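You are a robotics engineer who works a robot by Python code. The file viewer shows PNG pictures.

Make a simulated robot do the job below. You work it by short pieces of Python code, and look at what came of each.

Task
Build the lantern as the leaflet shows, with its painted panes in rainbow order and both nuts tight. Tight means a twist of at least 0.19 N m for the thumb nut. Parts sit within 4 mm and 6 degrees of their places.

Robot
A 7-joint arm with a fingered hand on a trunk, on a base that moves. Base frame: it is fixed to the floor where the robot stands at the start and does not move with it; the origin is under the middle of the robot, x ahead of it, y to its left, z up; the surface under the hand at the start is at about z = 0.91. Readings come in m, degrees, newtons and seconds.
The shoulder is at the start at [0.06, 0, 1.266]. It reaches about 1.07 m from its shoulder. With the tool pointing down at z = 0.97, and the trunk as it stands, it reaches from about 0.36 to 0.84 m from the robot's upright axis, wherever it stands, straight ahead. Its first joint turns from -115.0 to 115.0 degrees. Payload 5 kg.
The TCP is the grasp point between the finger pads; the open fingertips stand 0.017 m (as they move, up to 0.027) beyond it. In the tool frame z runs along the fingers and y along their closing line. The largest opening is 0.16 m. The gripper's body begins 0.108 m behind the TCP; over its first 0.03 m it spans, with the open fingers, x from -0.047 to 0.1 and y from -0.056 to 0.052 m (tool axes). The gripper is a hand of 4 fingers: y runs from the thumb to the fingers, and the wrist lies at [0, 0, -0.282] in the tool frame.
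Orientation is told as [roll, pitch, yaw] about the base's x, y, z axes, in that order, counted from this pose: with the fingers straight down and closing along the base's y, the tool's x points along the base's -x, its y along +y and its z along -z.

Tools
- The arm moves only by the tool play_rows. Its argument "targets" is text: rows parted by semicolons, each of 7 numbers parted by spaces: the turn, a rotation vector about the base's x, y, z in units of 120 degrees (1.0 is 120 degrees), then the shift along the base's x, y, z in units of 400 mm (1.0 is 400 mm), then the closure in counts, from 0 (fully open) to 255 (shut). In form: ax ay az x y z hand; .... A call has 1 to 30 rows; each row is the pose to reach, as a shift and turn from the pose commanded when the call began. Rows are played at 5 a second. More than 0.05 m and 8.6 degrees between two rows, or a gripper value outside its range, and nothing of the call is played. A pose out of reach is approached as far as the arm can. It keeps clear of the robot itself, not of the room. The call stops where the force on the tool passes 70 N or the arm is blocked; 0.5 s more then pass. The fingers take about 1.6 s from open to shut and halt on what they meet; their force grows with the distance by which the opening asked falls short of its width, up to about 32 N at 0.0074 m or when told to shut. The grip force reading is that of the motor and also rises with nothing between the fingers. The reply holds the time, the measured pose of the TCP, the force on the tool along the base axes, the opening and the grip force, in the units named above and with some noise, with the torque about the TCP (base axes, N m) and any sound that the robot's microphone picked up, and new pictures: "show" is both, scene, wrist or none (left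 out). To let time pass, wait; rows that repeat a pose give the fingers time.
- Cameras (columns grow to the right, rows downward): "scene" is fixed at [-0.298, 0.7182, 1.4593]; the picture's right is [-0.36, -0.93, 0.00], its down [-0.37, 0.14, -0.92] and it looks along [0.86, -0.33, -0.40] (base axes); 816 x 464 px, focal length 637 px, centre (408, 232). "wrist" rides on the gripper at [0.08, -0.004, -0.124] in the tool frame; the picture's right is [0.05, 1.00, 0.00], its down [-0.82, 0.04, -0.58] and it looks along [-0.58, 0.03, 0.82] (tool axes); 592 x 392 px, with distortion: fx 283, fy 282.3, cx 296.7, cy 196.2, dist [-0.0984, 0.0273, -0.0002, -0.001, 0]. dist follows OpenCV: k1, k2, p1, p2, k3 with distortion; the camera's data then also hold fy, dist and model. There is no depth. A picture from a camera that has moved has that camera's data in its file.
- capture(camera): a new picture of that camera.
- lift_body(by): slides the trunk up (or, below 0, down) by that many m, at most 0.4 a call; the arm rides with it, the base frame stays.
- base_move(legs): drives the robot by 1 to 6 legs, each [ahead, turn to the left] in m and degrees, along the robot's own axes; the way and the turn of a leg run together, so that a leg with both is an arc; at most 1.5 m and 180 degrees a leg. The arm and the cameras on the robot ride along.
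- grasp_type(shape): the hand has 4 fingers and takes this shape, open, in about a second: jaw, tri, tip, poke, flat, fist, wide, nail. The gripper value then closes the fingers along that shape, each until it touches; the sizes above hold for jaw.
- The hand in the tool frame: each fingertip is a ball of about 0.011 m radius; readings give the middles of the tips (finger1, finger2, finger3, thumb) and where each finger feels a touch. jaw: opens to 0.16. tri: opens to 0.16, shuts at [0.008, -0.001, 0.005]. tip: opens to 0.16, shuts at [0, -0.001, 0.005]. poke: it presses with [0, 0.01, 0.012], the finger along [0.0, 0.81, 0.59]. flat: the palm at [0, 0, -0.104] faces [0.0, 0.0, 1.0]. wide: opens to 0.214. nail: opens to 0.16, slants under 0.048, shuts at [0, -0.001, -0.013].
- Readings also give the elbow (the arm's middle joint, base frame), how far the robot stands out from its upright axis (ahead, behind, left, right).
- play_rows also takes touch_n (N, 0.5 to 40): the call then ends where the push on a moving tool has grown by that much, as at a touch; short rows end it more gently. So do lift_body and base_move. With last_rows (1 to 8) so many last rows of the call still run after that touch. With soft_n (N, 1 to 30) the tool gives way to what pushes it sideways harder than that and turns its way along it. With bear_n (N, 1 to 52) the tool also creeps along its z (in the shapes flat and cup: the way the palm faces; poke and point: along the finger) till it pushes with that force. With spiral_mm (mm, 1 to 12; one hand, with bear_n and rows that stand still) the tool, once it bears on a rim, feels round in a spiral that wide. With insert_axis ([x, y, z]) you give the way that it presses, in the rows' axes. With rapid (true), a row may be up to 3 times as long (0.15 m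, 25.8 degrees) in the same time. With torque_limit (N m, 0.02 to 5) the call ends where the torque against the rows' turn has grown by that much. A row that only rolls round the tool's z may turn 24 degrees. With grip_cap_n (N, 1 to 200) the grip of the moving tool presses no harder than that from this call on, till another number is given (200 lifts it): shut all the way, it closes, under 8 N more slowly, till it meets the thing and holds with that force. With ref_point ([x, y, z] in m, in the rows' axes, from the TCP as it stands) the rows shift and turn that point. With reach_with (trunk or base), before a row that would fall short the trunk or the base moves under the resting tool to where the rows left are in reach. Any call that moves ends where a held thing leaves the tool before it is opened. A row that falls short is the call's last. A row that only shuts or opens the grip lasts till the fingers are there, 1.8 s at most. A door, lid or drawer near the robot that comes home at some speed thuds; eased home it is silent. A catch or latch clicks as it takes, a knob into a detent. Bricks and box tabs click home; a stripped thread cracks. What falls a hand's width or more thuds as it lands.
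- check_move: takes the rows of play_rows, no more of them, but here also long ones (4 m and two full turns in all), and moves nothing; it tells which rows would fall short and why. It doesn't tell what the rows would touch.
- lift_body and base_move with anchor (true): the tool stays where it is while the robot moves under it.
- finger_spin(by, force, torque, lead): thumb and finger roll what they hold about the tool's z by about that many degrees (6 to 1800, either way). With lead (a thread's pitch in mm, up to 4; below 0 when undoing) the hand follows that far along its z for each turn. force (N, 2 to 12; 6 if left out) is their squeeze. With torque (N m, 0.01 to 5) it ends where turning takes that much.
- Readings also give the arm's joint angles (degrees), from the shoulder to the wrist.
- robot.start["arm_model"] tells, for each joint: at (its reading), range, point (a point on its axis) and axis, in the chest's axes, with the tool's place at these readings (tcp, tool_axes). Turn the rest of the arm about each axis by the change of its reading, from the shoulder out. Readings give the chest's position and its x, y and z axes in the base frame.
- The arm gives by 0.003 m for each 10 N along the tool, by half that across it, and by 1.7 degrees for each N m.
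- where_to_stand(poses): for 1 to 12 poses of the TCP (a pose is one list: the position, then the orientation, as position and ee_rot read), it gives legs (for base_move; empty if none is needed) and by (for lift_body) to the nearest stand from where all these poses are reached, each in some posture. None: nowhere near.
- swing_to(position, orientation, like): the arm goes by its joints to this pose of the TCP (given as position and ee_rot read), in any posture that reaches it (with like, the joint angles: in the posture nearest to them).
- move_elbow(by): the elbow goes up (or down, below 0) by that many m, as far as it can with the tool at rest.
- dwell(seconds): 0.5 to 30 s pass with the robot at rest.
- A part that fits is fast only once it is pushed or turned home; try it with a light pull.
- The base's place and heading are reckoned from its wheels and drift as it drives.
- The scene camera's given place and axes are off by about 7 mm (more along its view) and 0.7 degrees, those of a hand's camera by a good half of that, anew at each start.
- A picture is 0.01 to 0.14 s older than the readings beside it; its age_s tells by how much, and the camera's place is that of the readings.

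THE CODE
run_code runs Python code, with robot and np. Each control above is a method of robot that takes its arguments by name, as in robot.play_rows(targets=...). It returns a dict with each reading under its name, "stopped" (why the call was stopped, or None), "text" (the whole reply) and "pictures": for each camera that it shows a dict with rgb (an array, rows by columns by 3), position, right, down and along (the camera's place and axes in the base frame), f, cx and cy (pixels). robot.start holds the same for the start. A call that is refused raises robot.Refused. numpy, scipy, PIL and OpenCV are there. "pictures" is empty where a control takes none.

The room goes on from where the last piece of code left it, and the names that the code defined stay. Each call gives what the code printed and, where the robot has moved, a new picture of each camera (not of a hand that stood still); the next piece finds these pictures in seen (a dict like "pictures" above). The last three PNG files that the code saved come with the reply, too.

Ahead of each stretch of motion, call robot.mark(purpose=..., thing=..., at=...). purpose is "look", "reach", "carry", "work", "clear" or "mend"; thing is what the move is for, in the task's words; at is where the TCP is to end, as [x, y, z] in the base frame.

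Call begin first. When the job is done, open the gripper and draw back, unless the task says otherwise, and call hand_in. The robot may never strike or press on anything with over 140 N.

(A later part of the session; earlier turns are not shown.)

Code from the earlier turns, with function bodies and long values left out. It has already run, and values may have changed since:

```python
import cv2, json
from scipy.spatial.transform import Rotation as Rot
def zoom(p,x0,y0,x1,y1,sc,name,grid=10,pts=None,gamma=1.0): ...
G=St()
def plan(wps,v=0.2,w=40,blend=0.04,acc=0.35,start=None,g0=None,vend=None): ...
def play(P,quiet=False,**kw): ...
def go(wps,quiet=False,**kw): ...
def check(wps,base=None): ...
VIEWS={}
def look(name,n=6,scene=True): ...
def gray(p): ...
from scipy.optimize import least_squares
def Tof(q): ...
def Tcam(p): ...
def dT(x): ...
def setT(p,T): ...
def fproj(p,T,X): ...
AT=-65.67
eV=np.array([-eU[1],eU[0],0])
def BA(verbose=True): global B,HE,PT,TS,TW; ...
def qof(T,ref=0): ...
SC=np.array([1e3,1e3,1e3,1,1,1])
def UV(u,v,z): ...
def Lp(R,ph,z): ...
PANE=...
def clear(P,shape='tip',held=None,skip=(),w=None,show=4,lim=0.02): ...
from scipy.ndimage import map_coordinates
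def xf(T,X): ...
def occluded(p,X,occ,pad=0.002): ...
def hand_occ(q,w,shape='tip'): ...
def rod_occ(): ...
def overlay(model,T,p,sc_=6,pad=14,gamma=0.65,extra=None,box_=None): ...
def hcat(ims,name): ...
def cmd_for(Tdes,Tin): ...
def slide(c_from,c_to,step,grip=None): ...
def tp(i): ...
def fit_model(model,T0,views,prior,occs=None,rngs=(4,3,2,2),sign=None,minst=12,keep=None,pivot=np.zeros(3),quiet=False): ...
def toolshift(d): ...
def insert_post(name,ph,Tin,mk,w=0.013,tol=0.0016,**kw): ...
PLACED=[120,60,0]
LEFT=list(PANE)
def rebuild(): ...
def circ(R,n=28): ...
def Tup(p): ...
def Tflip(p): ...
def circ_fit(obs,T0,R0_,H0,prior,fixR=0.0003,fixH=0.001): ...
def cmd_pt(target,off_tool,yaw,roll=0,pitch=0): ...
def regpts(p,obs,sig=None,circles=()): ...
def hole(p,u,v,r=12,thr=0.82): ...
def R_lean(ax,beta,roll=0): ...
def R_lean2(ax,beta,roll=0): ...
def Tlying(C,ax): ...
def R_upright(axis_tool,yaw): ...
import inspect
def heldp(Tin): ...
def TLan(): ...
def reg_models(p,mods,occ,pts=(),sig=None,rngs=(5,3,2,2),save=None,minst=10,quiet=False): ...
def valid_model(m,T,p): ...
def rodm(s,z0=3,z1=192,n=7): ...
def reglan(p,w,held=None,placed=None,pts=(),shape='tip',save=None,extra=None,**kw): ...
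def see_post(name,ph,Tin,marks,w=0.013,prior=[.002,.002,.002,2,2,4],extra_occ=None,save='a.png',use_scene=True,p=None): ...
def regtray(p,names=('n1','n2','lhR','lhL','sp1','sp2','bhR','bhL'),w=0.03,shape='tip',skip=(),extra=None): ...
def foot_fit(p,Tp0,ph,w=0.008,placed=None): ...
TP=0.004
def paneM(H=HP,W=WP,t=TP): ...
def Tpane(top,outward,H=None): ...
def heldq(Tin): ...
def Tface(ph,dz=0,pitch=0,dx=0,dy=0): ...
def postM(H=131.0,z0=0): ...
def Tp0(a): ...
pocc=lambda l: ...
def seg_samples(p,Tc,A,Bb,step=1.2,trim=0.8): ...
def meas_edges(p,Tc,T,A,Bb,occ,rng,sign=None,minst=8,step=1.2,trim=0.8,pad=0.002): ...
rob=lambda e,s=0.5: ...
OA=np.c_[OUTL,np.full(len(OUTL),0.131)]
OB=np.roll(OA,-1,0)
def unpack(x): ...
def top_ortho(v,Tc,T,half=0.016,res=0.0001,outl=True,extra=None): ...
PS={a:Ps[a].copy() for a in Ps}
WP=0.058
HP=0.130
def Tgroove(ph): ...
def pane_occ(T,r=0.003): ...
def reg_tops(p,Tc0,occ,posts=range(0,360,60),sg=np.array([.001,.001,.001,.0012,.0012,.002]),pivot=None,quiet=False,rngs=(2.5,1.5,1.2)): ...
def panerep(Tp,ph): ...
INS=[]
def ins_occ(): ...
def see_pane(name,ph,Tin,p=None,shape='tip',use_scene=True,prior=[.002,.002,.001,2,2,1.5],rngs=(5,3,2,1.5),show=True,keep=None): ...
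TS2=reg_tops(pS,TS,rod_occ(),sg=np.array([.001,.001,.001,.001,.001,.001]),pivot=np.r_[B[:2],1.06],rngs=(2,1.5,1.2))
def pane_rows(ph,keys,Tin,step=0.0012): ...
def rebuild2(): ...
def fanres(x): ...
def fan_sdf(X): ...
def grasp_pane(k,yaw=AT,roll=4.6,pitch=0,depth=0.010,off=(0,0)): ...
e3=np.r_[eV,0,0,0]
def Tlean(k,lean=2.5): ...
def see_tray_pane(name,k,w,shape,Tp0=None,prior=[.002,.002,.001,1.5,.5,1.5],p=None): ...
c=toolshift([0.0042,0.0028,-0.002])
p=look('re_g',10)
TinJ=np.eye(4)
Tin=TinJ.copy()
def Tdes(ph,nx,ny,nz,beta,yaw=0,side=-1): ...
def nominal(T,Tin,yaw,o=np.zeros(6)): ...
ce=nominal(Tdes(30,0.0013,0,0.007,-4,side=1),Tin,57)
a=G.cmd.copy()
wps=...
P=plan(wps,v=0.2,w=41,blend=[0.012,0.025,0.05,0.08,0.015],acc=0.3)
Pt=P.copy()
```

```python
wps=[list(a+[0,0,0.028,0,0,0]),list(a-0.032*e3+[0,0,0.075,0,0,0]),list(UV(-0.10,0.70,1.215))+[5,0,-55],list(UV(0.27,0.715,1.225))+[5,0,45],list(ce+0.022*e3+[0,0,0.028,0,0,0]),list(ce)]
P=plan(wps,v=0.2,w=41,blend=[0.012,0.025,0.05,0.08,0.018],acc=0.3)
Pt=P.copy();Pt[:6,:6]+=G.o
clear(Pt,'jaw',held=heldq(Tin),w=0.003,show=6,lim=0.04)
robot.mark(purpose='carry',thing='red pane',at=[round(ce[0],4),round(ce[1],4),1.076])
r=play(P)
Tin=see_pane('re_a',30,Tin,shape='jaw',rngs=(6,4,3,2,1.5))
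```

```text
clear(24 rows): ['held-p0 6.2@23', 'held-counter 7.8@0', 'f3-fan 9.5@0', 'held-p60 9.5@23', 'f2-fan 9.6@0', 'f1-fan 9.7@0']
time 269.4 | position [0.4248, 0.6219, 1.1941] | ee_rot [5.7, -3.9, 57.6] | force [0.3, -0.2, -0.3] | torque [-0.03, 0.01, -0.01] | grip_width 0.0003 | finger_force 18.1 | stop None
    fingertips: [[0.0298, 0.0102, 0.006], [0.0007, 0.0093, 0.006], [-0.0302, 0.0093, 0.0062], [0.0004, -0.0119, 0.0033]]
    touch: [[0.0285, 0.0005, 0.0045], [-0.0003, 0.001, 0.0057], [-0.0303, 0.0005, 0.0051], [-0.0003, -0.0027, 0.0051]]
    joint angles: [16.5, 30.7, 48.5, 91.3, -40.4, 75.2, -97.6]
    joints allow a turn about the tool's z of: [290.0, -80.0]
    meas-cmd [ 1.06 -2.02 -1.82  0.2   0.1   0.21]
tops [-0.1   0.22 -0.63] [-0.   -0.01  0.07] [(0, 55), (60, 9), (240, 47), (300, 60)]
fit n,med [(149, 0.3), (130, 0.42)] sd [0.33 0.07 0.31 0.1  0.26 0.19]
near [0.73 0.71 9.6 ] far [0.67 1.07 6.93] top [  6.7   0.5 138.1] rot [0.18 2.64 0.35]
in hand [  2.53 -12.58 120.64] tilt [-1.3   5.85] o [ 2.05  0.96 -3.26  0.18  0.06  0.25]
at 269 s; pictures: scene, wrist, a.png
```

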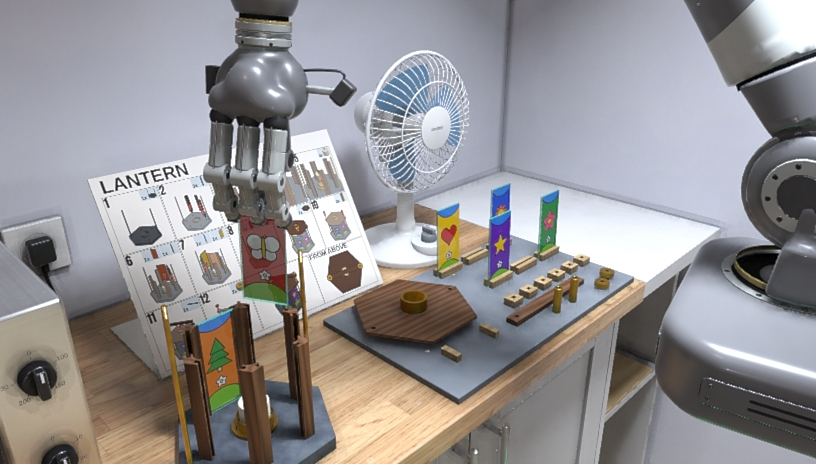

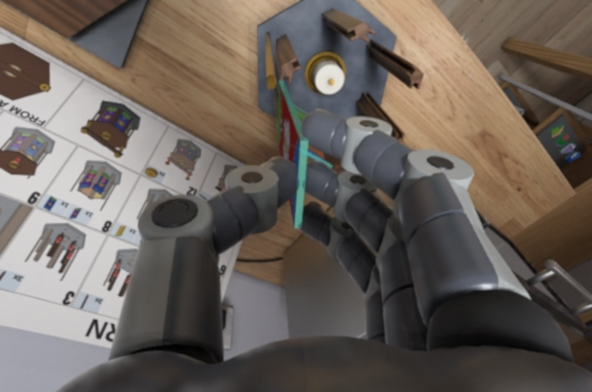

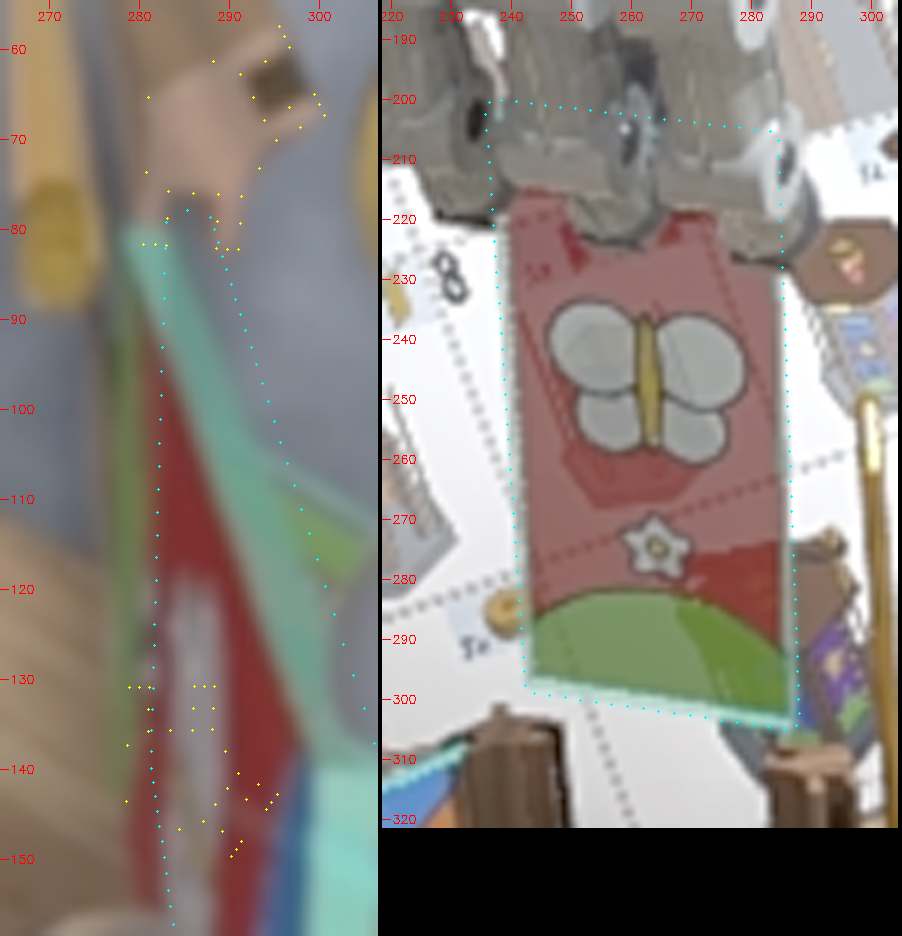

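```python
def box_edges(T,cam,W=None,H=None,t=TP):
    W=WP if W is None else W;H=HP if H is None else H
    c=xf(np.linalg.inv(T),np.array(cam));lo=np.array([-W/2,-t/2,0]);hi=np.array([W/2,t/2,H]);A=[];Bb=[]
    for ax in range(3):
        o1,o2=[i for i in range(3) if i!=ax]
        for s1 in(0,1):
            for s2 in(0,1):
                f=lambda o,s:(c[o]>hi[o]) if s else (c[o]<lo[o])
                if f(o1,s1) or f(o2,s2):
                    a=np.zeros(3);a[o1]=(lo,hi)[s1][o1];a[o2]=(lo,hi)[s2][o2];b=a.copy();a[ax]=lo[ax];b[ax]=hi[ax];A.append(a);Bb.append(b)
    return np.array(A),np.array(Bb)
def edge_score(p,T,occ):
    Tc=Tcam(p);A,Bb=box_edges(T,Tc[:3,3]);S_=seg_samples(p,Tc,xf(T,A),xf(T,Bb),2.0);i=S_[:,0].astype(int);X=A[i]+(Bb[i]-A[i])*S_[:,1:2]
    uv=fproj(p,Tc,xf(T,X));d=fproj(p,Tc,xf(T,X+(Bb[i]-A[i])*1e-3))-uv;d/=np.linalg.norm(d,axis=1)[:,None];nn=np.c_[d[:,1],-d[:,0]]
    ok=~occluded(p,xf(T,X),occ,0.0);im=p.setdefault('f32',p['rgb'].astype(np.float32))
    f=lambda P_:np.stack([map_coordinates(im[...,c],[P_[:,1],P_[:,0]],order=1,mode='nearest') for c in range(3)],-1)
    return np.minimum(np.linalg.norm(f(uv+0.9*nn)-f(uv-0.9*nn),axis=1),45)[ok].mean()
def occ_strict(p,X,occ):
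    o=np.array(p['position']);d=X-o;L_=np.linalg.norm(d,axis=1);d=d/L_[:,None]
    c=occ[:,:3]-o;t=d@c.T;dist=np.sqrt(np.maximum((c**2).sum(1)[None]-t**2,0))
    return ((dist<occ[:,3]+0.001)&(t>0.03)&(t<L_[:,None])).any(1)
def fit_pane(views,T0,occs,prior=[.002,.002,.002,2,2,1.5],search=True,rngs=(2.5,2,1.5,1.2),wts=(1,1),quiet=False):
    Pv=np.eye(4);Pv[2,3]=HP-0.006;Pi=np.linalg.inv(Pv);Tx=lambda x:T0@Pv@dT(x)@Pi;x=np.zeros(6)
    if search:
        for it in range(2):
            for k,gr in((3,np.radians(np.arange(-4,4.01,0.25))),(1,np.arange(-.003,.0031,.0003)),(4,np.radians(np.arange(-2,2.01,0.25))),(0,np.arange(-.002,.0021,.0005))):
                sc_=[]
                for g_ in gr:
                    y=x.copy();y[k]=g_
                    if k==1: y[3]=x[3]-(g_-x[1])/(HP-0.006)
                    sc_.append((sum(edge_score(p,Tx(y),oc) for p,oc in zip(views,occs)),y))
                x=max(sc_,key=lambda a:a[0])[1]
    sg=np.array(prior,float)*[1,1,1,np.pi/180,np.pi/180,np.pi/180]
    for rng in rngs:
        D=[]
        for p,oc,w in zip(views,occs,wts):
            Tc=Tcam(p);A,Bb=box_edges(Tx(x),Tc[:3,3]);m=meas_edges(p,Tc,Tx(x),A,Bb,None,rng,step=1.5,trim=1.0)
            if m is None: continue
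            k=~occ_strict(p,xf(Tx(x),m[0]),oc);D.append((p,Tc,[a[k] for a in m],w))
        err=lambda x,p,Tc,m:((fproj(p,Tc,xf(Tx(x),m[0]))-m[1])*m[2]).sum(1)
        res=lambda x:np.concatenate([x/sg]+[rob(err(x,p,Tc,m))*m[3]*w/0.7 for p,Tc,m,w in D])
        s=least_squares(res,x,x_scale=sg);x=s.x
    if not quiet: print('pane fit',[(len(m[0]),round(float(np.median(np.abs(err(x,p,Tc,m)))),2)) for p,Tc,m,w in D])
    return Tx(x)
def draw_edges(p,T,box_,sc_,extra=None):
    a=zoom(p,*box_,sc_,None,10,gamma=0.65);A,Bb=box_edges(T,np.array(p['position']));Tc=Tcam(p);x0,y0=max(0,int(box_[0])),max(0,int(box_[1]))
    S_=seg_samples(p,Tc,xf(T,A),xf(T,Bb),3,0.3);i=S_[:,0].astype(int)
    for u,v in fproj(p,Tc,xf(T,A[i]+(Bb[i]-A[i])*S_[:,1:2])): cv2.circle(a,(int((u-x0+.5)*sc_),int((v-y0+.5)*sc_)),1,(255,0,255),-1)
    if extra is not None:
        for u,v in extra: cv2.circle(a,(int((u-x0+.5)*sc_),int((v-y0+.5)*sc_)),1,(255,255,0),-1)
    return a
def see_pane(name,ph,Tin,p=None,shape='jaw',use_scene=True,prior=[.002,.002,.002,2,2,1.5],search=True,show=True,posts=range(0,360,60),ws=1):
    p=look(name,12) if p is None else p
    io=ins_occ()
    wv=reglan(p,0.004,heldq(Tin),shape=shape,quiet=True,extra=np.vstack(io) if INS else None);q=p['true'];ho=hand_occ(q,0.004,shape)
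    Tc=reg_tops(p,Tcam(wv),np.vstack([ho,pane_occ(Tof(q)@Tin),rod_occ()]),posts=posts)
    q=qof(Tc@np.linalg.inv(HE),q[5]);p['true']=q;wv=setT(p,Tc);sv=setT(p['S'],TS2);G.true=q;G.o=q-G.cmd
    po=np.array([np.r_[Lp(B[4],a,z),0.010] for a in PLACED for z in np.arange(B[2],B[2]+0.124,0.005)])
    occ=np.vstack([ho,rod_occ()]);so=np.vstack([occ,po]+io)
    Tp=fit_pane([wv,sv] if use_scene else [wv],Tof(q)@Tin,[np.vstack([occ,po]),so],prior,search,wts=(1,ws))
    panerep(Tp,ph);Tn=np.linalg.inv(Tof(q))@Tp;print('in hand',(Tn[:3,3]*1e3).round(2),'tilt',np.degrees(Tn[:2,2]).round(2),'o',(G.o*SC).round(2))
    if show:
        ex=np.vstack([fproj(p,Tc,xf(PS[a%360],OA+(OB-OA)*t)) for a in(ph-30,ph+30) for t in(0,.5)])
        C_=xf(Tp,np.array([[x,0,z] for x in(-WP/2,WP/2) for z in(0,HP)]));uv=fproj(p,Tc,C_);us=fproj(sv,TS2,C_)
        hcat([draw_edges(wv,Tp,(uv[:,0].min()-18,uv[:,1].min()-22,uv[:,0].max()+14,uv[:,1].max()+6),6,ex),draw_edges(sv,Tp,(us[:,0].min()-14,us[:,1].min()-6,us[:,0].max()+14,us[:,1].max()+22),7)],'a.png')
    return Tn
def panerep(Tp,ph):
    Tg,L_=Tgroove(ph);Tr=np.linalg.inv(Tg)@Tp
    n=xf(Tr,np.array([-WP/2,0,0]))+[WP/2,0,0];f=xf(Tr,np.array([WP/2,0,0]))-[WP/2,0,0]
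    print('corner at %d'%((ph+30)%360),(n*1e3).round(2),'at %d'%((ph-30)%360),(f*1e3).round(2),'top',(xf(Tr,np.array([0,0,HP]))*1e3).round(1),'rot',np.degrees(Rot.from_matrix(Tr[:3,:3]).as_rotvec()).round(2));return Tr
Tin=see_pane('re_a',30,TinJ,p=VIEWS['re_a'])
```

```text
tops [-0.1   0.22 -0.63] [-0.   -0.01  0.07] [(0, 55), (60, 9), (240, 47), (300, 60)]
pane fit [(274, 0.19), (173, 0.33)]
corner at 60 [-1.47  4.76 11.31] at 0 [-1.63  5.16  6.99] top [  8.2   0.7 138.7] rot [1.91 4.28 0.33]
in hand [  0.25 -16.56 119.51] tilt [0.34 7.57] o [ 2.05  0.96 -3.26  0.18  0.06  0.25]
at 269 s; pictures: a.png
```

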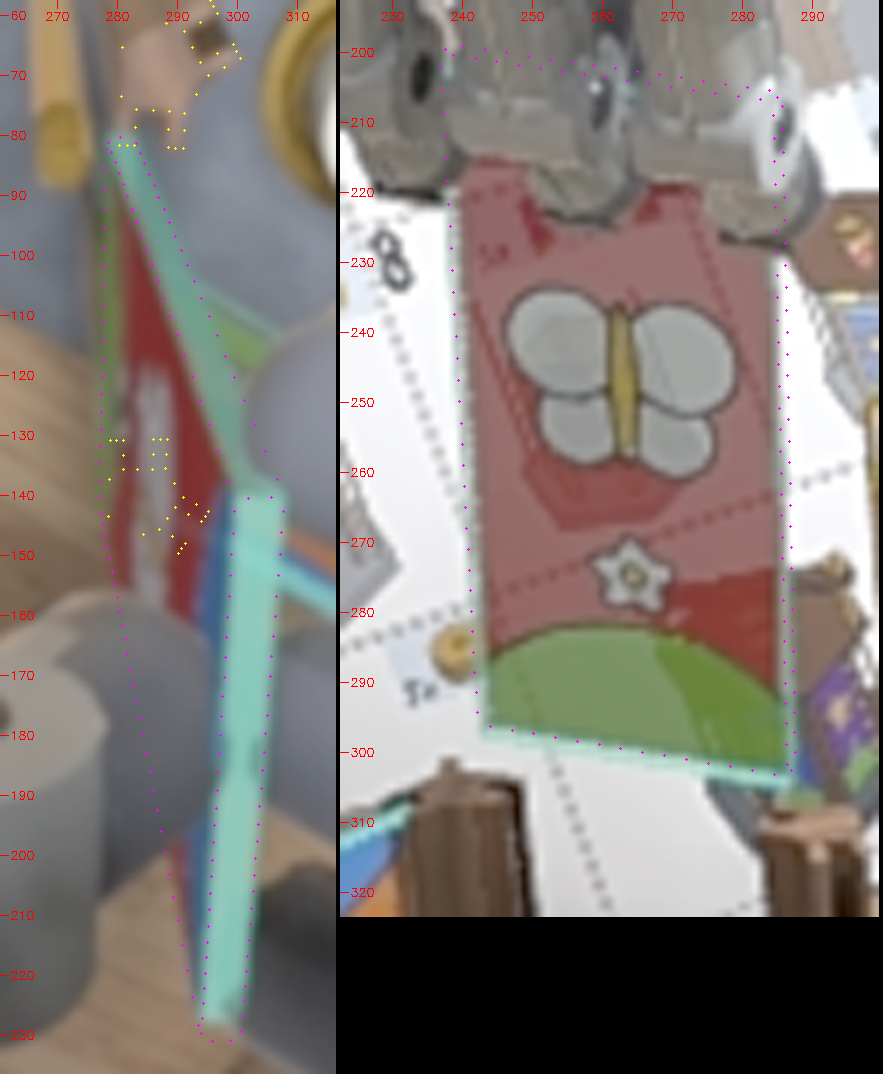

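```python
_be=box_edges
def box_edges(T,cam,W=None,H=None,t=TP):
    A,Bb=_be(T,cam,W,H,t);W=WP if W is None else W
    c=xf(np.linalg.inv(T),np.array(cam))
    if c[1]<-0.1: A=np.r_[A,[[-W/2,t/2,0]]];Bb=np.r_[Bb,[[W/2,t/2,0]]]
    return A,Bb
src=inspect.getsource(fit_pane).replace("(0,np.arange(-.002,.0021,.0005)))","(0,np.arange(-.002,.0021,.0005)),(2,np.arange(-.004,.0041,.0004)))").replace("if k==1: y[3]","if k==2: y[0]=x[0]+(g_-x[2])*0.35*np.sign(xf(np.linalg.inv(T0),np.array(views[0]['position']))[0])\n                    if k==1: y[3]")
exec(src);FPSRC=src
T_=Tin.copy();T_[2,3]+=0.002;T_[0,3]-=0.0007
Tin=see_pane('re_a',30,T_,p=VIEWS['re_a'])
```

```text
tops [-0.11  0.25 -0.71] [-0.   -0.01  0.08] [(0, 54), (240, 47), (300, 60)]
pane fit [(274, 0.23), (198, 0.47)]
corner at 60 [-1.41  4.8   8.69] at 0 [-1.54  5.28  4.79] top [  7.3   0.3 136.4] rot [2.12 3.86 0.41]
in hand [  0.5  -16.92 121.81] tilt [-0.07  7.77] o [ 2.03  1.   -3.34  0.18  0.06  0.26]
at 269 s; pictures: a.png
```

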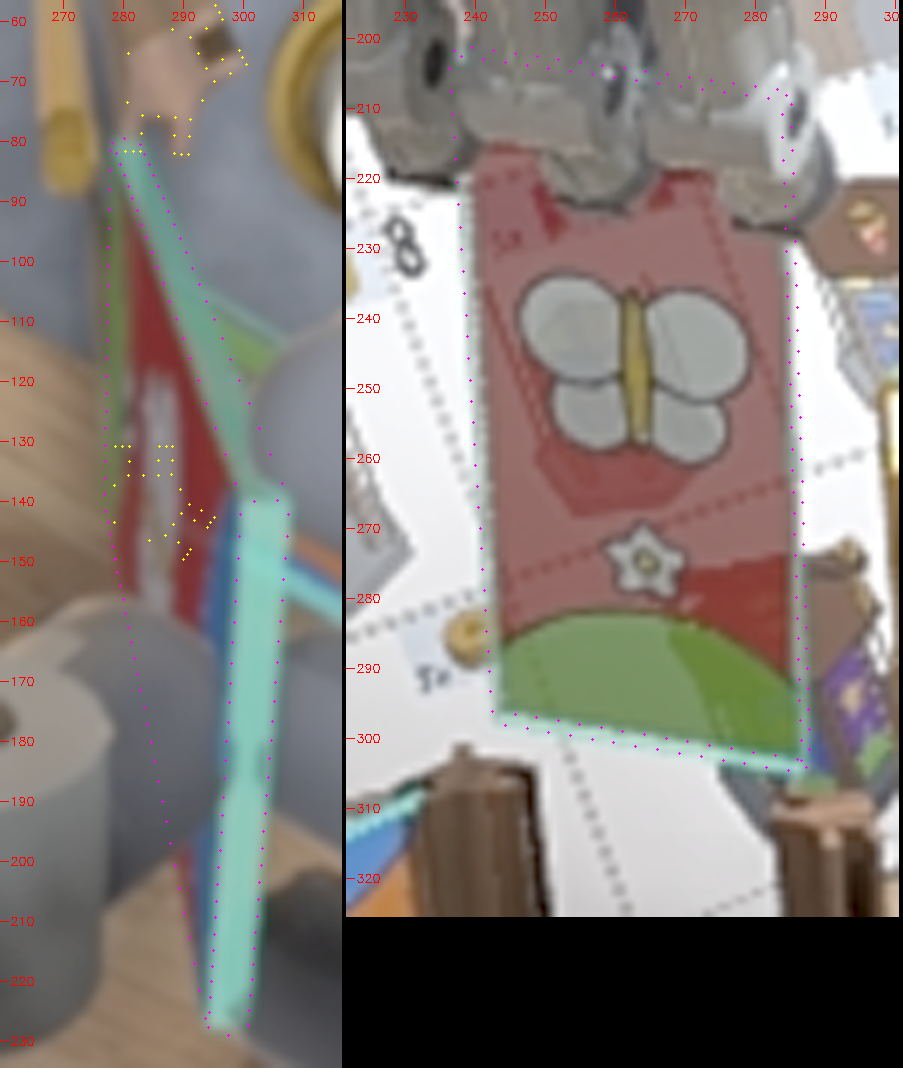

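```python
c=cmd_for(Tdes(30,0.0014,0,0.0020,-4,side=1),Tin);print(((c-G.cmd)*SC).round(2))
r=go([c],v=0.05,w=10)
Tin=see_pane('re_b',30,Tin,search=False,prior=[.0007,.0007,.0007,.7,.7,.7])
```

```text
[-0.67 -0.07 -2.64  2.13 -0.14 -0.49]
time 270.2 | position [0.4227, 0.6231, 1.1922] | ee_rot [7.9, -4.0, 57.0] | force [1.1, -0.2, -0.3] | torque [-0.02, 0.02, 0.0] | grip_width 0.0003 | finger_force 18.1 | stop None
    fingertips: [[0.0298, 0.0102, 0.006], [0.0007, 0.0093, 0.006], [-0.0302, 0.0093, 0.0062], [0.0004, -0.0119, 0.0033]]
    touch: [[0.028, 0.0009, 0.0046], [-0.0009, 0.0009, 0.0056], [-0.0294, 0.0011, 0.0048], [0.0003, -0.003, 0.0044]]
    joint angles: [18.2, 31.0, 49.4, 92.1, -38.3, 74.0, -98.1]
    joints allow a turn about the tool's z of: [360.0, -80.0]
    meas-cmd [-0.37 -0.75 -1.07  0.27  0.14  0.09]
tops [-0.16  0.32 -0.77] [-0.   -0.01  0.09] [(0, 47), (240, 47), (300, 60)]
pane fit [(270, 0.21), (205, 0.52)]
corner at 60 [ 0.22 -0.15  6.05] at 0 [ 0.09 -0.24  2.08] top [  9.   -0.2 133.8] rot [-0.01  3.92 -0.09]
in hand [  0.44 -16.95 121.91] tilt [-0.1   7.79] o [ 1.11 -0.13 -3.19  0.21  0.11  0.16]
at 270 s; pictures: scene, wrist, a.png
```

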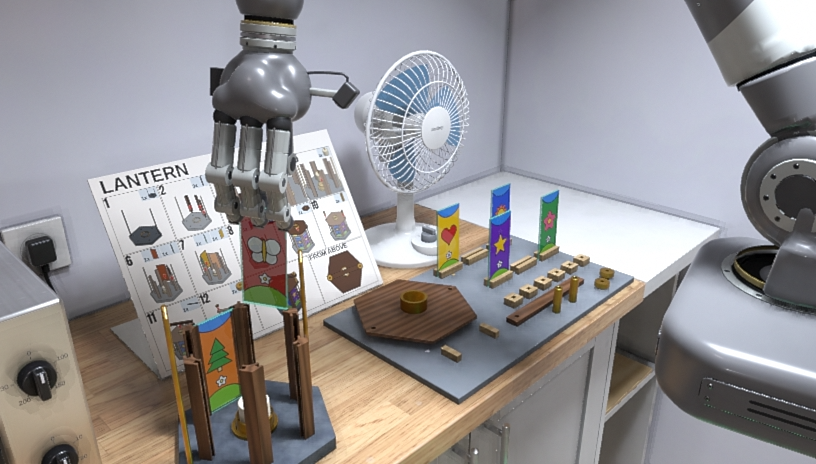

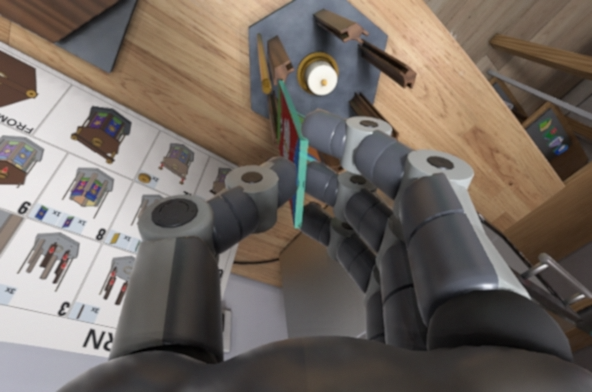

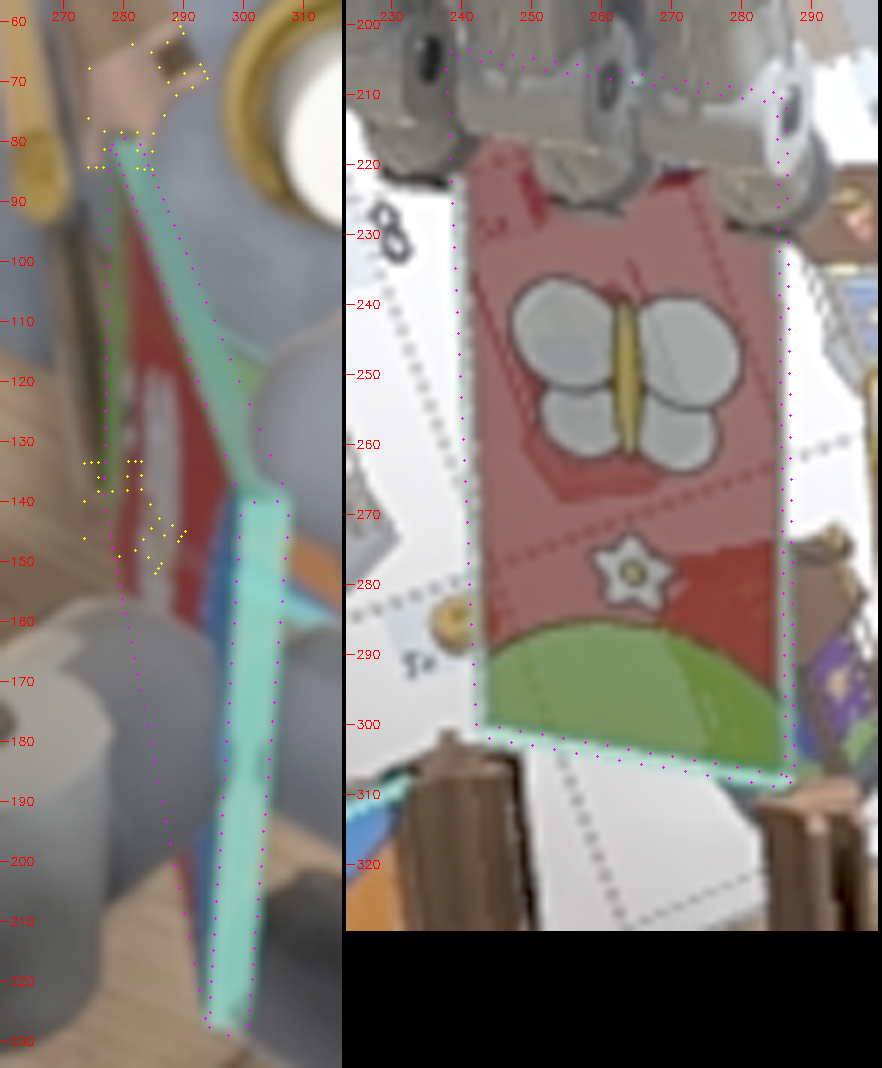

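```python
def jaw_depth(ph,Tin,side=1):
    """lowest pane-bottom height (rel. post tops) at which f1/f3 just touch the posts"""
    T=Tdes(ph,0,0,0,0,side=side)@np.linalg.inv(Tin);zt=Tgroove(ph)[0][2,3];best=-1
    for x in(0.03,-0.03):
        for c,r_ in(((x,0.0115,0.006),0.0115),((x,0.022,-0.001),0.0115)):
            X=xf(T,np.array(c))
            for a in(ph-30,ph+30):
                poly=(xf(PS[a%360],OA)[:,:2]*1e3).astype(np.float32);d=max(0,-cv2.pointPolygonTest(poly,(float(X[0]*1e3),float(X[1]*1e3)),True))*1e-3
                if d<r_: best=max(best,zt+np.sqrt(r_**2-d*d)-X[2])
    return best
def pane_rows(ph,keys,Tin,step=0.0012,side=-1,keeprot=False,c0=None):
    out=[];c0=G.cmd.copy() if c0 is None else np.array(c0[:6])
    Tr=np.linalg.inv(Tgroove(ph)[0])@Tof(G.true)@Tin;k0=xf(Tr,np.array([side*WP/2,0,0]));Rg=Tgroove(ph)[0][:3,:3]
    for k in keys:
        c=G.cmd+np.r_[Rg@(np.array([side*(WP/2-k[0]),k[1],k[2]])-k0),0,0,0] if keeprot else cmd_for(Tdes(ph,*k,side=side),Tin)
        n=max(1,int(np.ceil(max(np.linalg.norm((c-c0)[:3])/step,np.abs(c-c0)[3:].max()/1.0))))
        out+=[list(c0+(c-c0)*(i+1)/n)+[255] for i in range(n)];c0=c
    return out
zd=jaw_depth(30,Tin);print(zd)
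R_=pane_rows(30,[(0.0010,0,0.0008),(0.0010,0,-0.002),(-0.0005,0,-0.0026),(-0.0004,0,-0.0075)],Tin,side=1,keeprot=True,step=0.0015);print(len(R_))
r=play(R_,touch_n=2.5)
Tin2=see_pane('re_c',30,Tin,search=False,prior=[.0007,.0007,.0007,.7,.7,.7])
```

```text
-0.10892052709740185
10
time 272.8 | position [0.4232, 0.6215, 1.1854] | ee_rot [7.8, -4.1, 57.1] | force [-0.2, 0.0, 0.2] | torque [0.08, -0.06, -0.01] | grip_width 0.0003 | finger_force 18.5 | stop stopped in row 10: the force on the tool changed by as much as was asked; the commanded pose now lies on the row's line, as far along as the tool got
    fingertips: [[0.0301, 0.0101, 0.0072], [0.0007, 0.0093, 0.006], [-0.0302, 0.0093, 0.0062], [0.0004, -0.0119, 0.0033]]
    touch: [[0.0279, 0.0022, 0.006], [0.0, 0.0015, 0.0046], [-0.03, 0.0014, 0.0054], [0.0, -0.0033, 0.0047]]
    joint angles: [18.2, 31.4, 49.2, 92.5, -38.2, 73.0, -97.8]
    joints allow a turn about the tool's z of: [360.0, -80.0]
    stopped in row 10: the force on the tool changed by as much as was asked; the commanded pose now lies on the row's line, as far along as the tool got
    meas-cmd [0. 0. 0. 0. 0. 0.]
tops [0.32 0.06 0.  ] [-0.   -0.01  0.06] [(0, 45), (240, 47), (300, 61)]
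pane fit [(266, 0.23), (200, 0.49)]
corner at 60 [-3.04  1.75  0.89] at 0 [-3.31  0.28 -4.5 ] top [  8.9   0.4 127.6] rot [ 0.19  5.32 -1.46]
in hand [ -2.58 -17.32 122.36] tilt [1.19 7.97] o [ 1.63  1.86 -0.93 -0.03 -0.03  0.02]
at 273 s; pictures: scene, wrist, a.png
```

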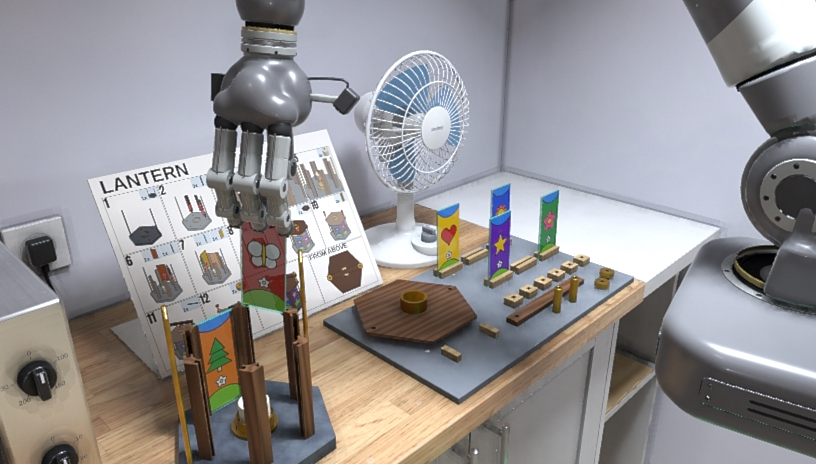

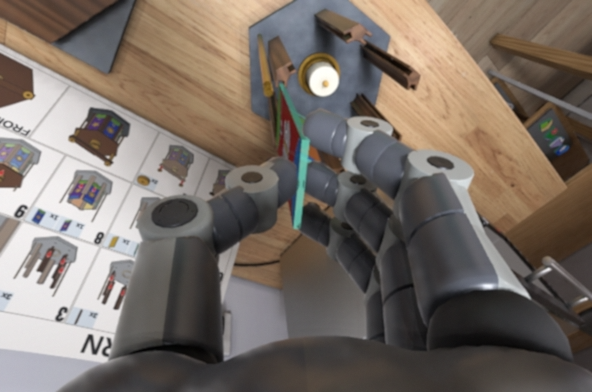

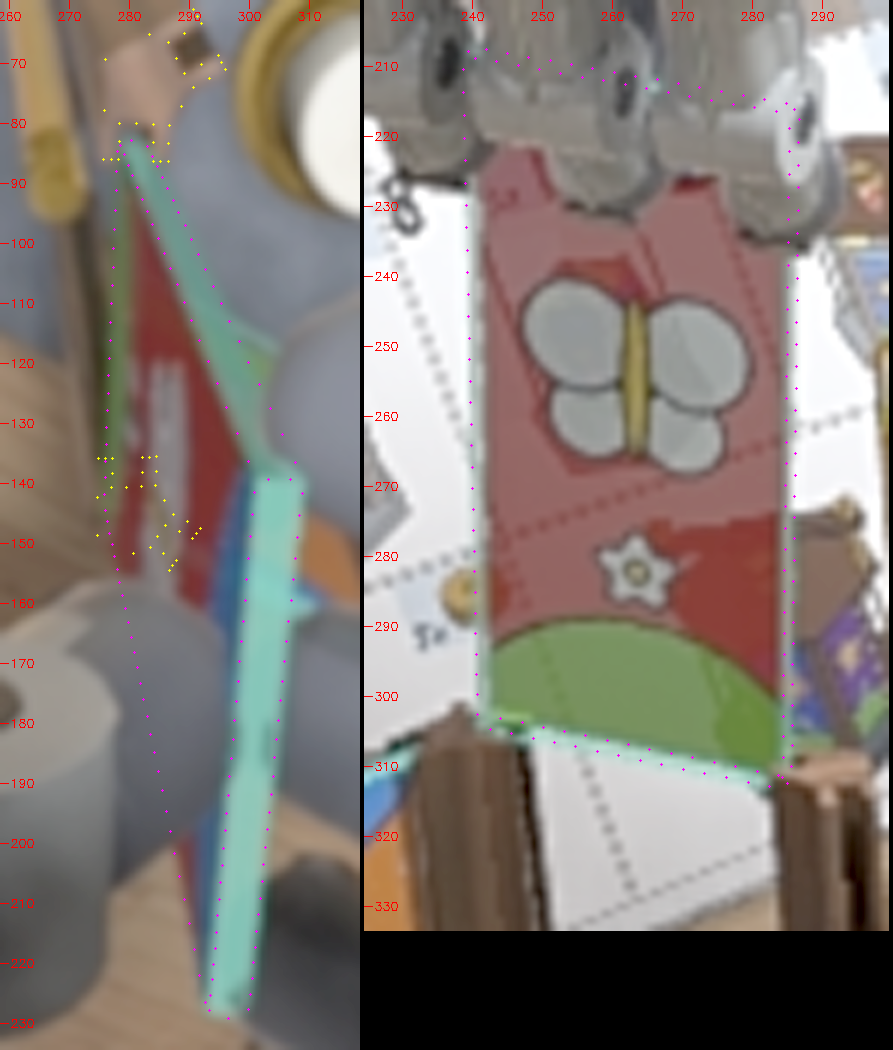

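```python
ims=[]
for n in('or_at','re_at','re_b','re_c'):
    sv=setT(VIEWS[n]['S'],TS2);ex=np.vstack([fproj(sv,TS2,xf(PS[60],OA+(OB-OA)*t)) for t in(0,.5)])
    a=zoom(sv,222,294,256,324,13,None,5,gamma=0.6)
    for u,v in ex: cv2.circle(a,(int((u-222+.5)*13),int((v-294+.5)*13)),1,(255,255,0),-1)
    ims.append(a)
hcat(ims,'a.png')
def shift(n0,n1,box_):
    x0,y0,x1,y1=box_;a=gray(VIEWS[n0]['S']).astype(np.float32);b=gray(VIEWS[n1]['S']).astype(np.float32);yy,xx=np.mgrid[y0:y1,x0:x1]
    s=least_squares(lambda x:(map_coordinates(b,[yy+x[1],xx+x[0]],order=3)*x[2]+x[3]-a[y0:y1,x0:x1]).ravel(),[0,0,1,0],diff_step=1e-2,x_scale=[1,1,.1,10],loss='soft_l1',f_scale=5,jac='3-point');return s.x.round(2)
for n in('re_at','re_a','re_b'): print(n,shift('or_at',n,(235,299,253,311)),shift('or_at',n,(280,304,299,318)))
ims=[]
for n in('or_s','re_at'):
    v=VIEWS[n]
v=VIEWS['or_s'];Tc=Tof(v['true'])@HE
Tc=reg_tops(v,Tc,hand_occ(v['true'],0.004),posts=(0,180,240,300))
hcat([top_ortho(v,Tc,PS[a],res=0.00007) for a in(60,120)],'b.png')
```

```text
re_at [ 0.16 -0.02  1.    0.97] [-0.    0.    1.    0.15]
re_a [ 0.13 -0.04  1.17 12.92] [-0.04  0.14  1.13  0.09]
re_b [ 0.09  0.11  1.24 16.7 ] [-0.01  0.15  1.08  2.72]
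tops [-0.58 -1.1  -0.13] [ 0.04 -0.02  0.12] [(180, 156), (240, 120), (300, 85)]
at 273 s; pictures: a.png, b.png
```

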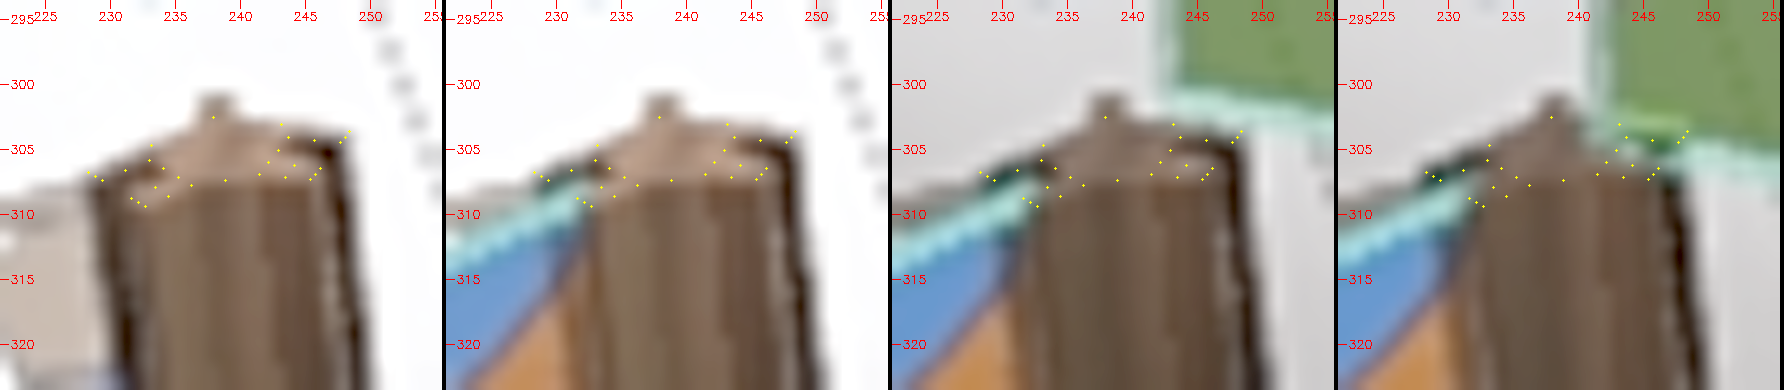

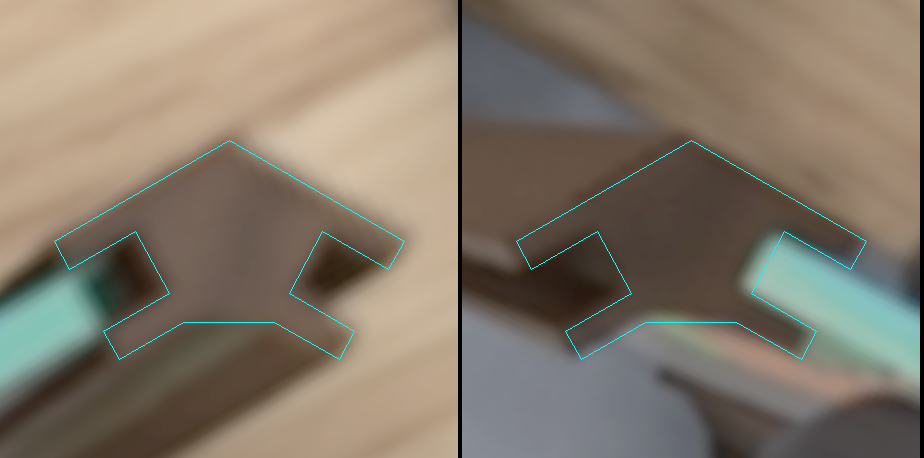

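```python
Tin=Tin2
robot.mark(purpose='mend',thing='red pane',at=(G.cmd[:3]+[0,0,0.002]).round(4).tolist())
R_=[list(G.cmd+[0,0,0.0017,0,0,0])+[255]]
R_+=pane_rows(30,[(-0.0009,0,-0.0030,-5.3,0)],Tin,side=1,step=0.0015,c0=R_[-1]);print(len(R_),((np.array(R_[-1][:6])-G.cmd)*SC).round(2))
r=play(R_)
Tin=see_pane('re_d',30,Tin,search=False,prior=[.001,.001,.001,1,1,1],posts=(180,240,300,120))
```

```text
4 [-2.63 -3.26  1.49  0.12  0.02  1.46]
time 273.9 | position [0.4212, 0.6176, 1.1867] | ee_rot [7.8, -4.0, 58.4] | force [0.4, 0.3, -1.6] | torque [0.01, -0.01, 0.02] | grip_width 0.0003 | finger_force 18.2 | stop None
    fingertips: [[0.0294, 0.0096, 0.0067], [0.0007, 0.0093, 0.006], [-0.0302, 0.0093, 0.0062], [0.0004, -0.0119, 0.0033]]
    touch: [[0.0282, 0.0018, 0.0059], [0.0, 0.0017, 0.0051], [-0.0297, 0.0013, 0.0037], [0.0003, -0.002, 0.0044]]
    joint angles: [18.9, 30.9, 49.7, 93.1, -38.0, 73.2, -99.3]
    joints allow a turn about the tool's z of: [300.0, -80.0]
    meas-cmd [ 0.63 -0.64 -0.19 -0.12  0.08 -0.16]
tops [ 0.15 -0.19  0.06] [-0. -0.  0.] [(240, 47), (300, 58)]
pane fit [(266, 0.23), (202, 0.49)]
corner at 60 [2.5  0.91 2.14] at 0 [ 2.29  1.29 -2.81] top [ 13.5   1.  129.2] rot [0.07 4.89 0.37]
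in hand [ -1.93 -17.21 122.51] tilt [0.87 7.89] o [ 2.1   0.91 -0.75 -0.15  0.05 -0.19]
at 274 s; pictures: scene, wrist, a.png
```

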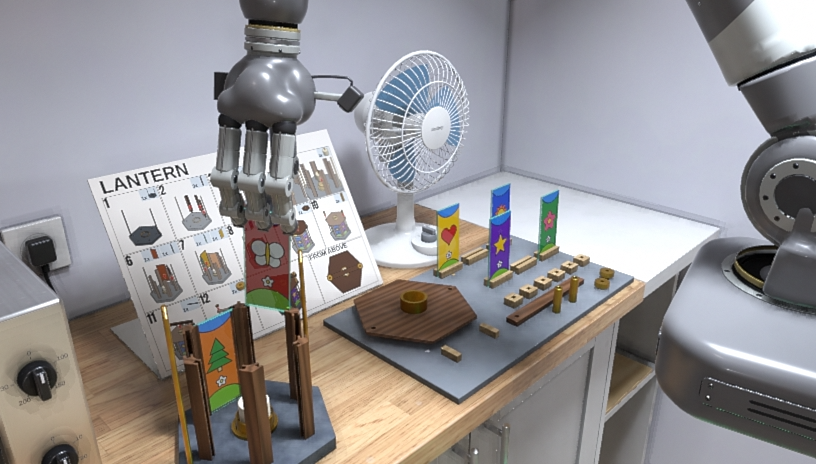

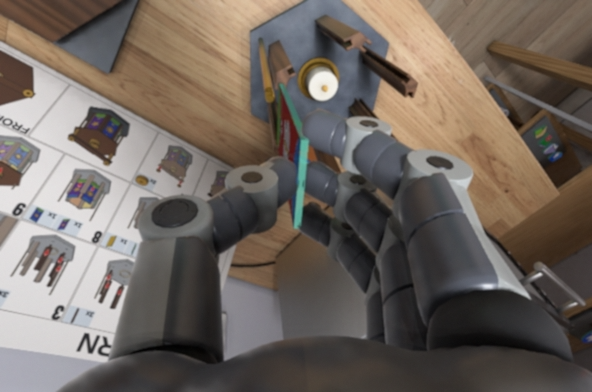

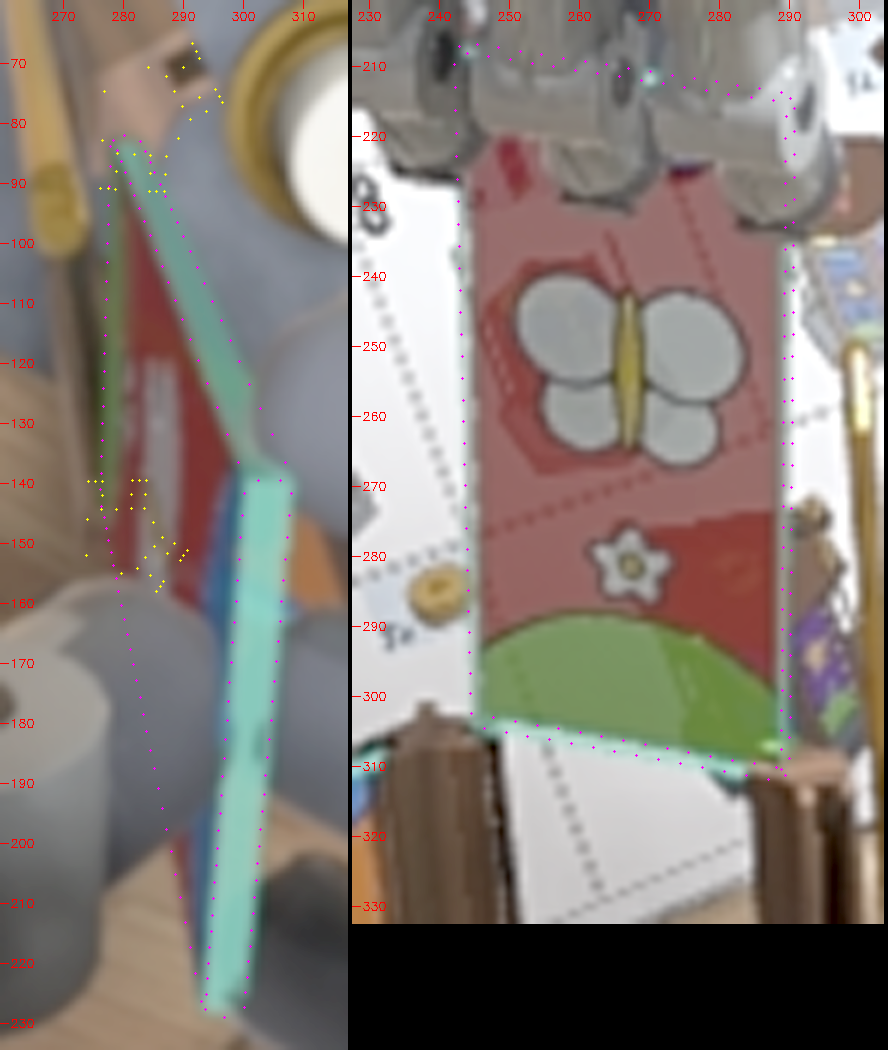

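```python
ims=[]
for n in('re_b','re_d'):
    v=VIEWS[n];wv=setT(v,Tof(v['true'])@HE);Tc=Tcam(wv)
    A=np.array([[0,0.0062,0.05],[0.01225,-0.00085,0.05]]);Bb=A+[0,0,0.081]
    bx=(258,100,296,165);a=zoom(wv,*bx,15,None,5,gamma=0.6)
    pts=np.vstack([fproj(v,Tc,xf(PS[60],A+(Bb-A)*t)) for t in np.linspace(0,1,14)]+[fproj(v,Tc,xf(PS[60],OA+(OB-OA)*t)) for t in(0,.5)])
    for u,w in pts: cv2.circle(a,(int((u-bx[0]+.5)*15),int((w-bx[1]+.5)*15)),2,(255,255,0),-1)
    ims.append(a)
    for i in(0,1):
        m=meas_edges(v,Tc,PS[60],A[i:i+1],Bb[i:i+1],None,2,minst=5)
        e=((fproj(v,Tc,xf(PS[60],m[0]))-m[1])*m[2]).sum(1);print(n,i,len(e),m[2][0].round(2),e[::3].round(2))
hcat(ims,'a.png')
```

```text
re_b 0 25 [ 0.99 -0.14] [ 0.71 -1.62 -1.6  -1.65 -1.75 -1.81 -1.94 -0.68  1.84]
re_b 1 24 [ 0.99 -0.15] [-1.75 -1.81 -1.78 -0.57 -0.1  -0.1  -0.14 -0.23]
re_d 0 26 [ 0.99 -0.14] [ 1.11 -1.63 -1.53 -1.45 -1.65 -1.74 -1.75 -1.15  0.03]
re_d 1 25 [ 0.99 -0.15] [-1.61 -1.55 -1.52 -1.48 -0.15  0.31  0.21  0.11  0.19]
at 274 s; pictures: a.png
```

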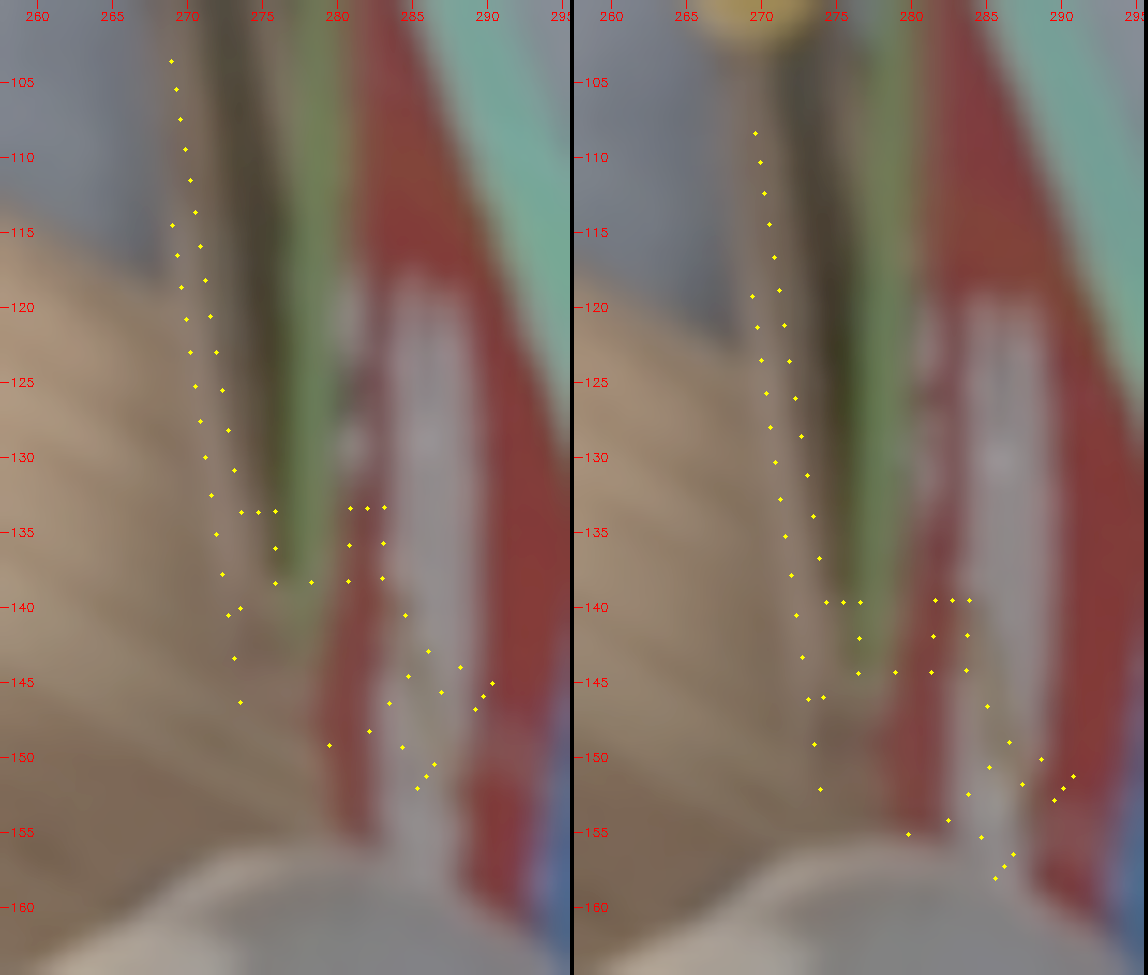

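```python
Rg=Tgroove(30)[0][:3,:3]
def rel_rows(ds,Rg,step=0.0015):
    out=[];c0=G.cmd.copy()
    for d in ds:
        c=G.cmd+np.r_[Rg@np.array(d),0,0,0];out+=slide(c0,c,step,255);c0=c
    return out
robot.mark(purpose='carry',thing='red pane',at=[round(G.cmd[0],4),round(G.cmd[1],4),1.076])
r=play(rel_rows([(-0.0006,-0.00065,-0.0005),(-0.0006,-0.00065,-0.0055)],Rg),touch_n=2.5)
Tin2=see_pane('re_e',30,Tin,search=False,prior=[.001,.001,.001,1,1,1],posts=(180,240,300,120))
```

```text
time 275.4 | position [0.4196, 0.6205, 1.1811] | ee_rot [7.8, -3.9, 58.3] | force [-0.5, 0.0, -0.8] | torque [0.0, 0.03, -0.01] | grip_width 0.0003 | finger_force 18.5 | stop None
    fingertips: [[0.0294, 0.0096, 0.0067], [0.0007, 0.0093, 0.006], [-0.0302, 0.0093, 0.0062], [0.0004, -0.0119, 0.0033]]
    touch: [[0.0276, 0.0, 0.0059], [0.0, 0.0011, 0.0046], [-0.0304, 0.0007, 0.005], [0.0007, -0.0034, 0.005]]
    joint angles: [18.5, 31.4, 49.4, 93.3, -38.1, 72.5, -98.6]
    joints allow a turn about the tool's z of: [360.0, -80.0]
    meas-cmd [-0.75  1.4  -0.29 -0.12  0.18 -0.26]
tops [ 0.1  -0.31  0.03] [-0.   -0.    0.01] [(240, 47), (300, 61)]
pane fit [(267, 0.24), (192, 0.48)]
corner at 60 [ 1.49 -0.21 -4.17] at 0 [ 1.3   0.09 -8.94] top [ 12.1  -0.4 123. ] rot [0.18 4.72 0.29]
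in hand [ -1.89 -17.39 122.75] tilt [0.79 7.97] o [ 1.86  1.83 -1.17 -0.16  0.15 -0.27]
at 275 s; pictures: scene, wrist, a.png
```

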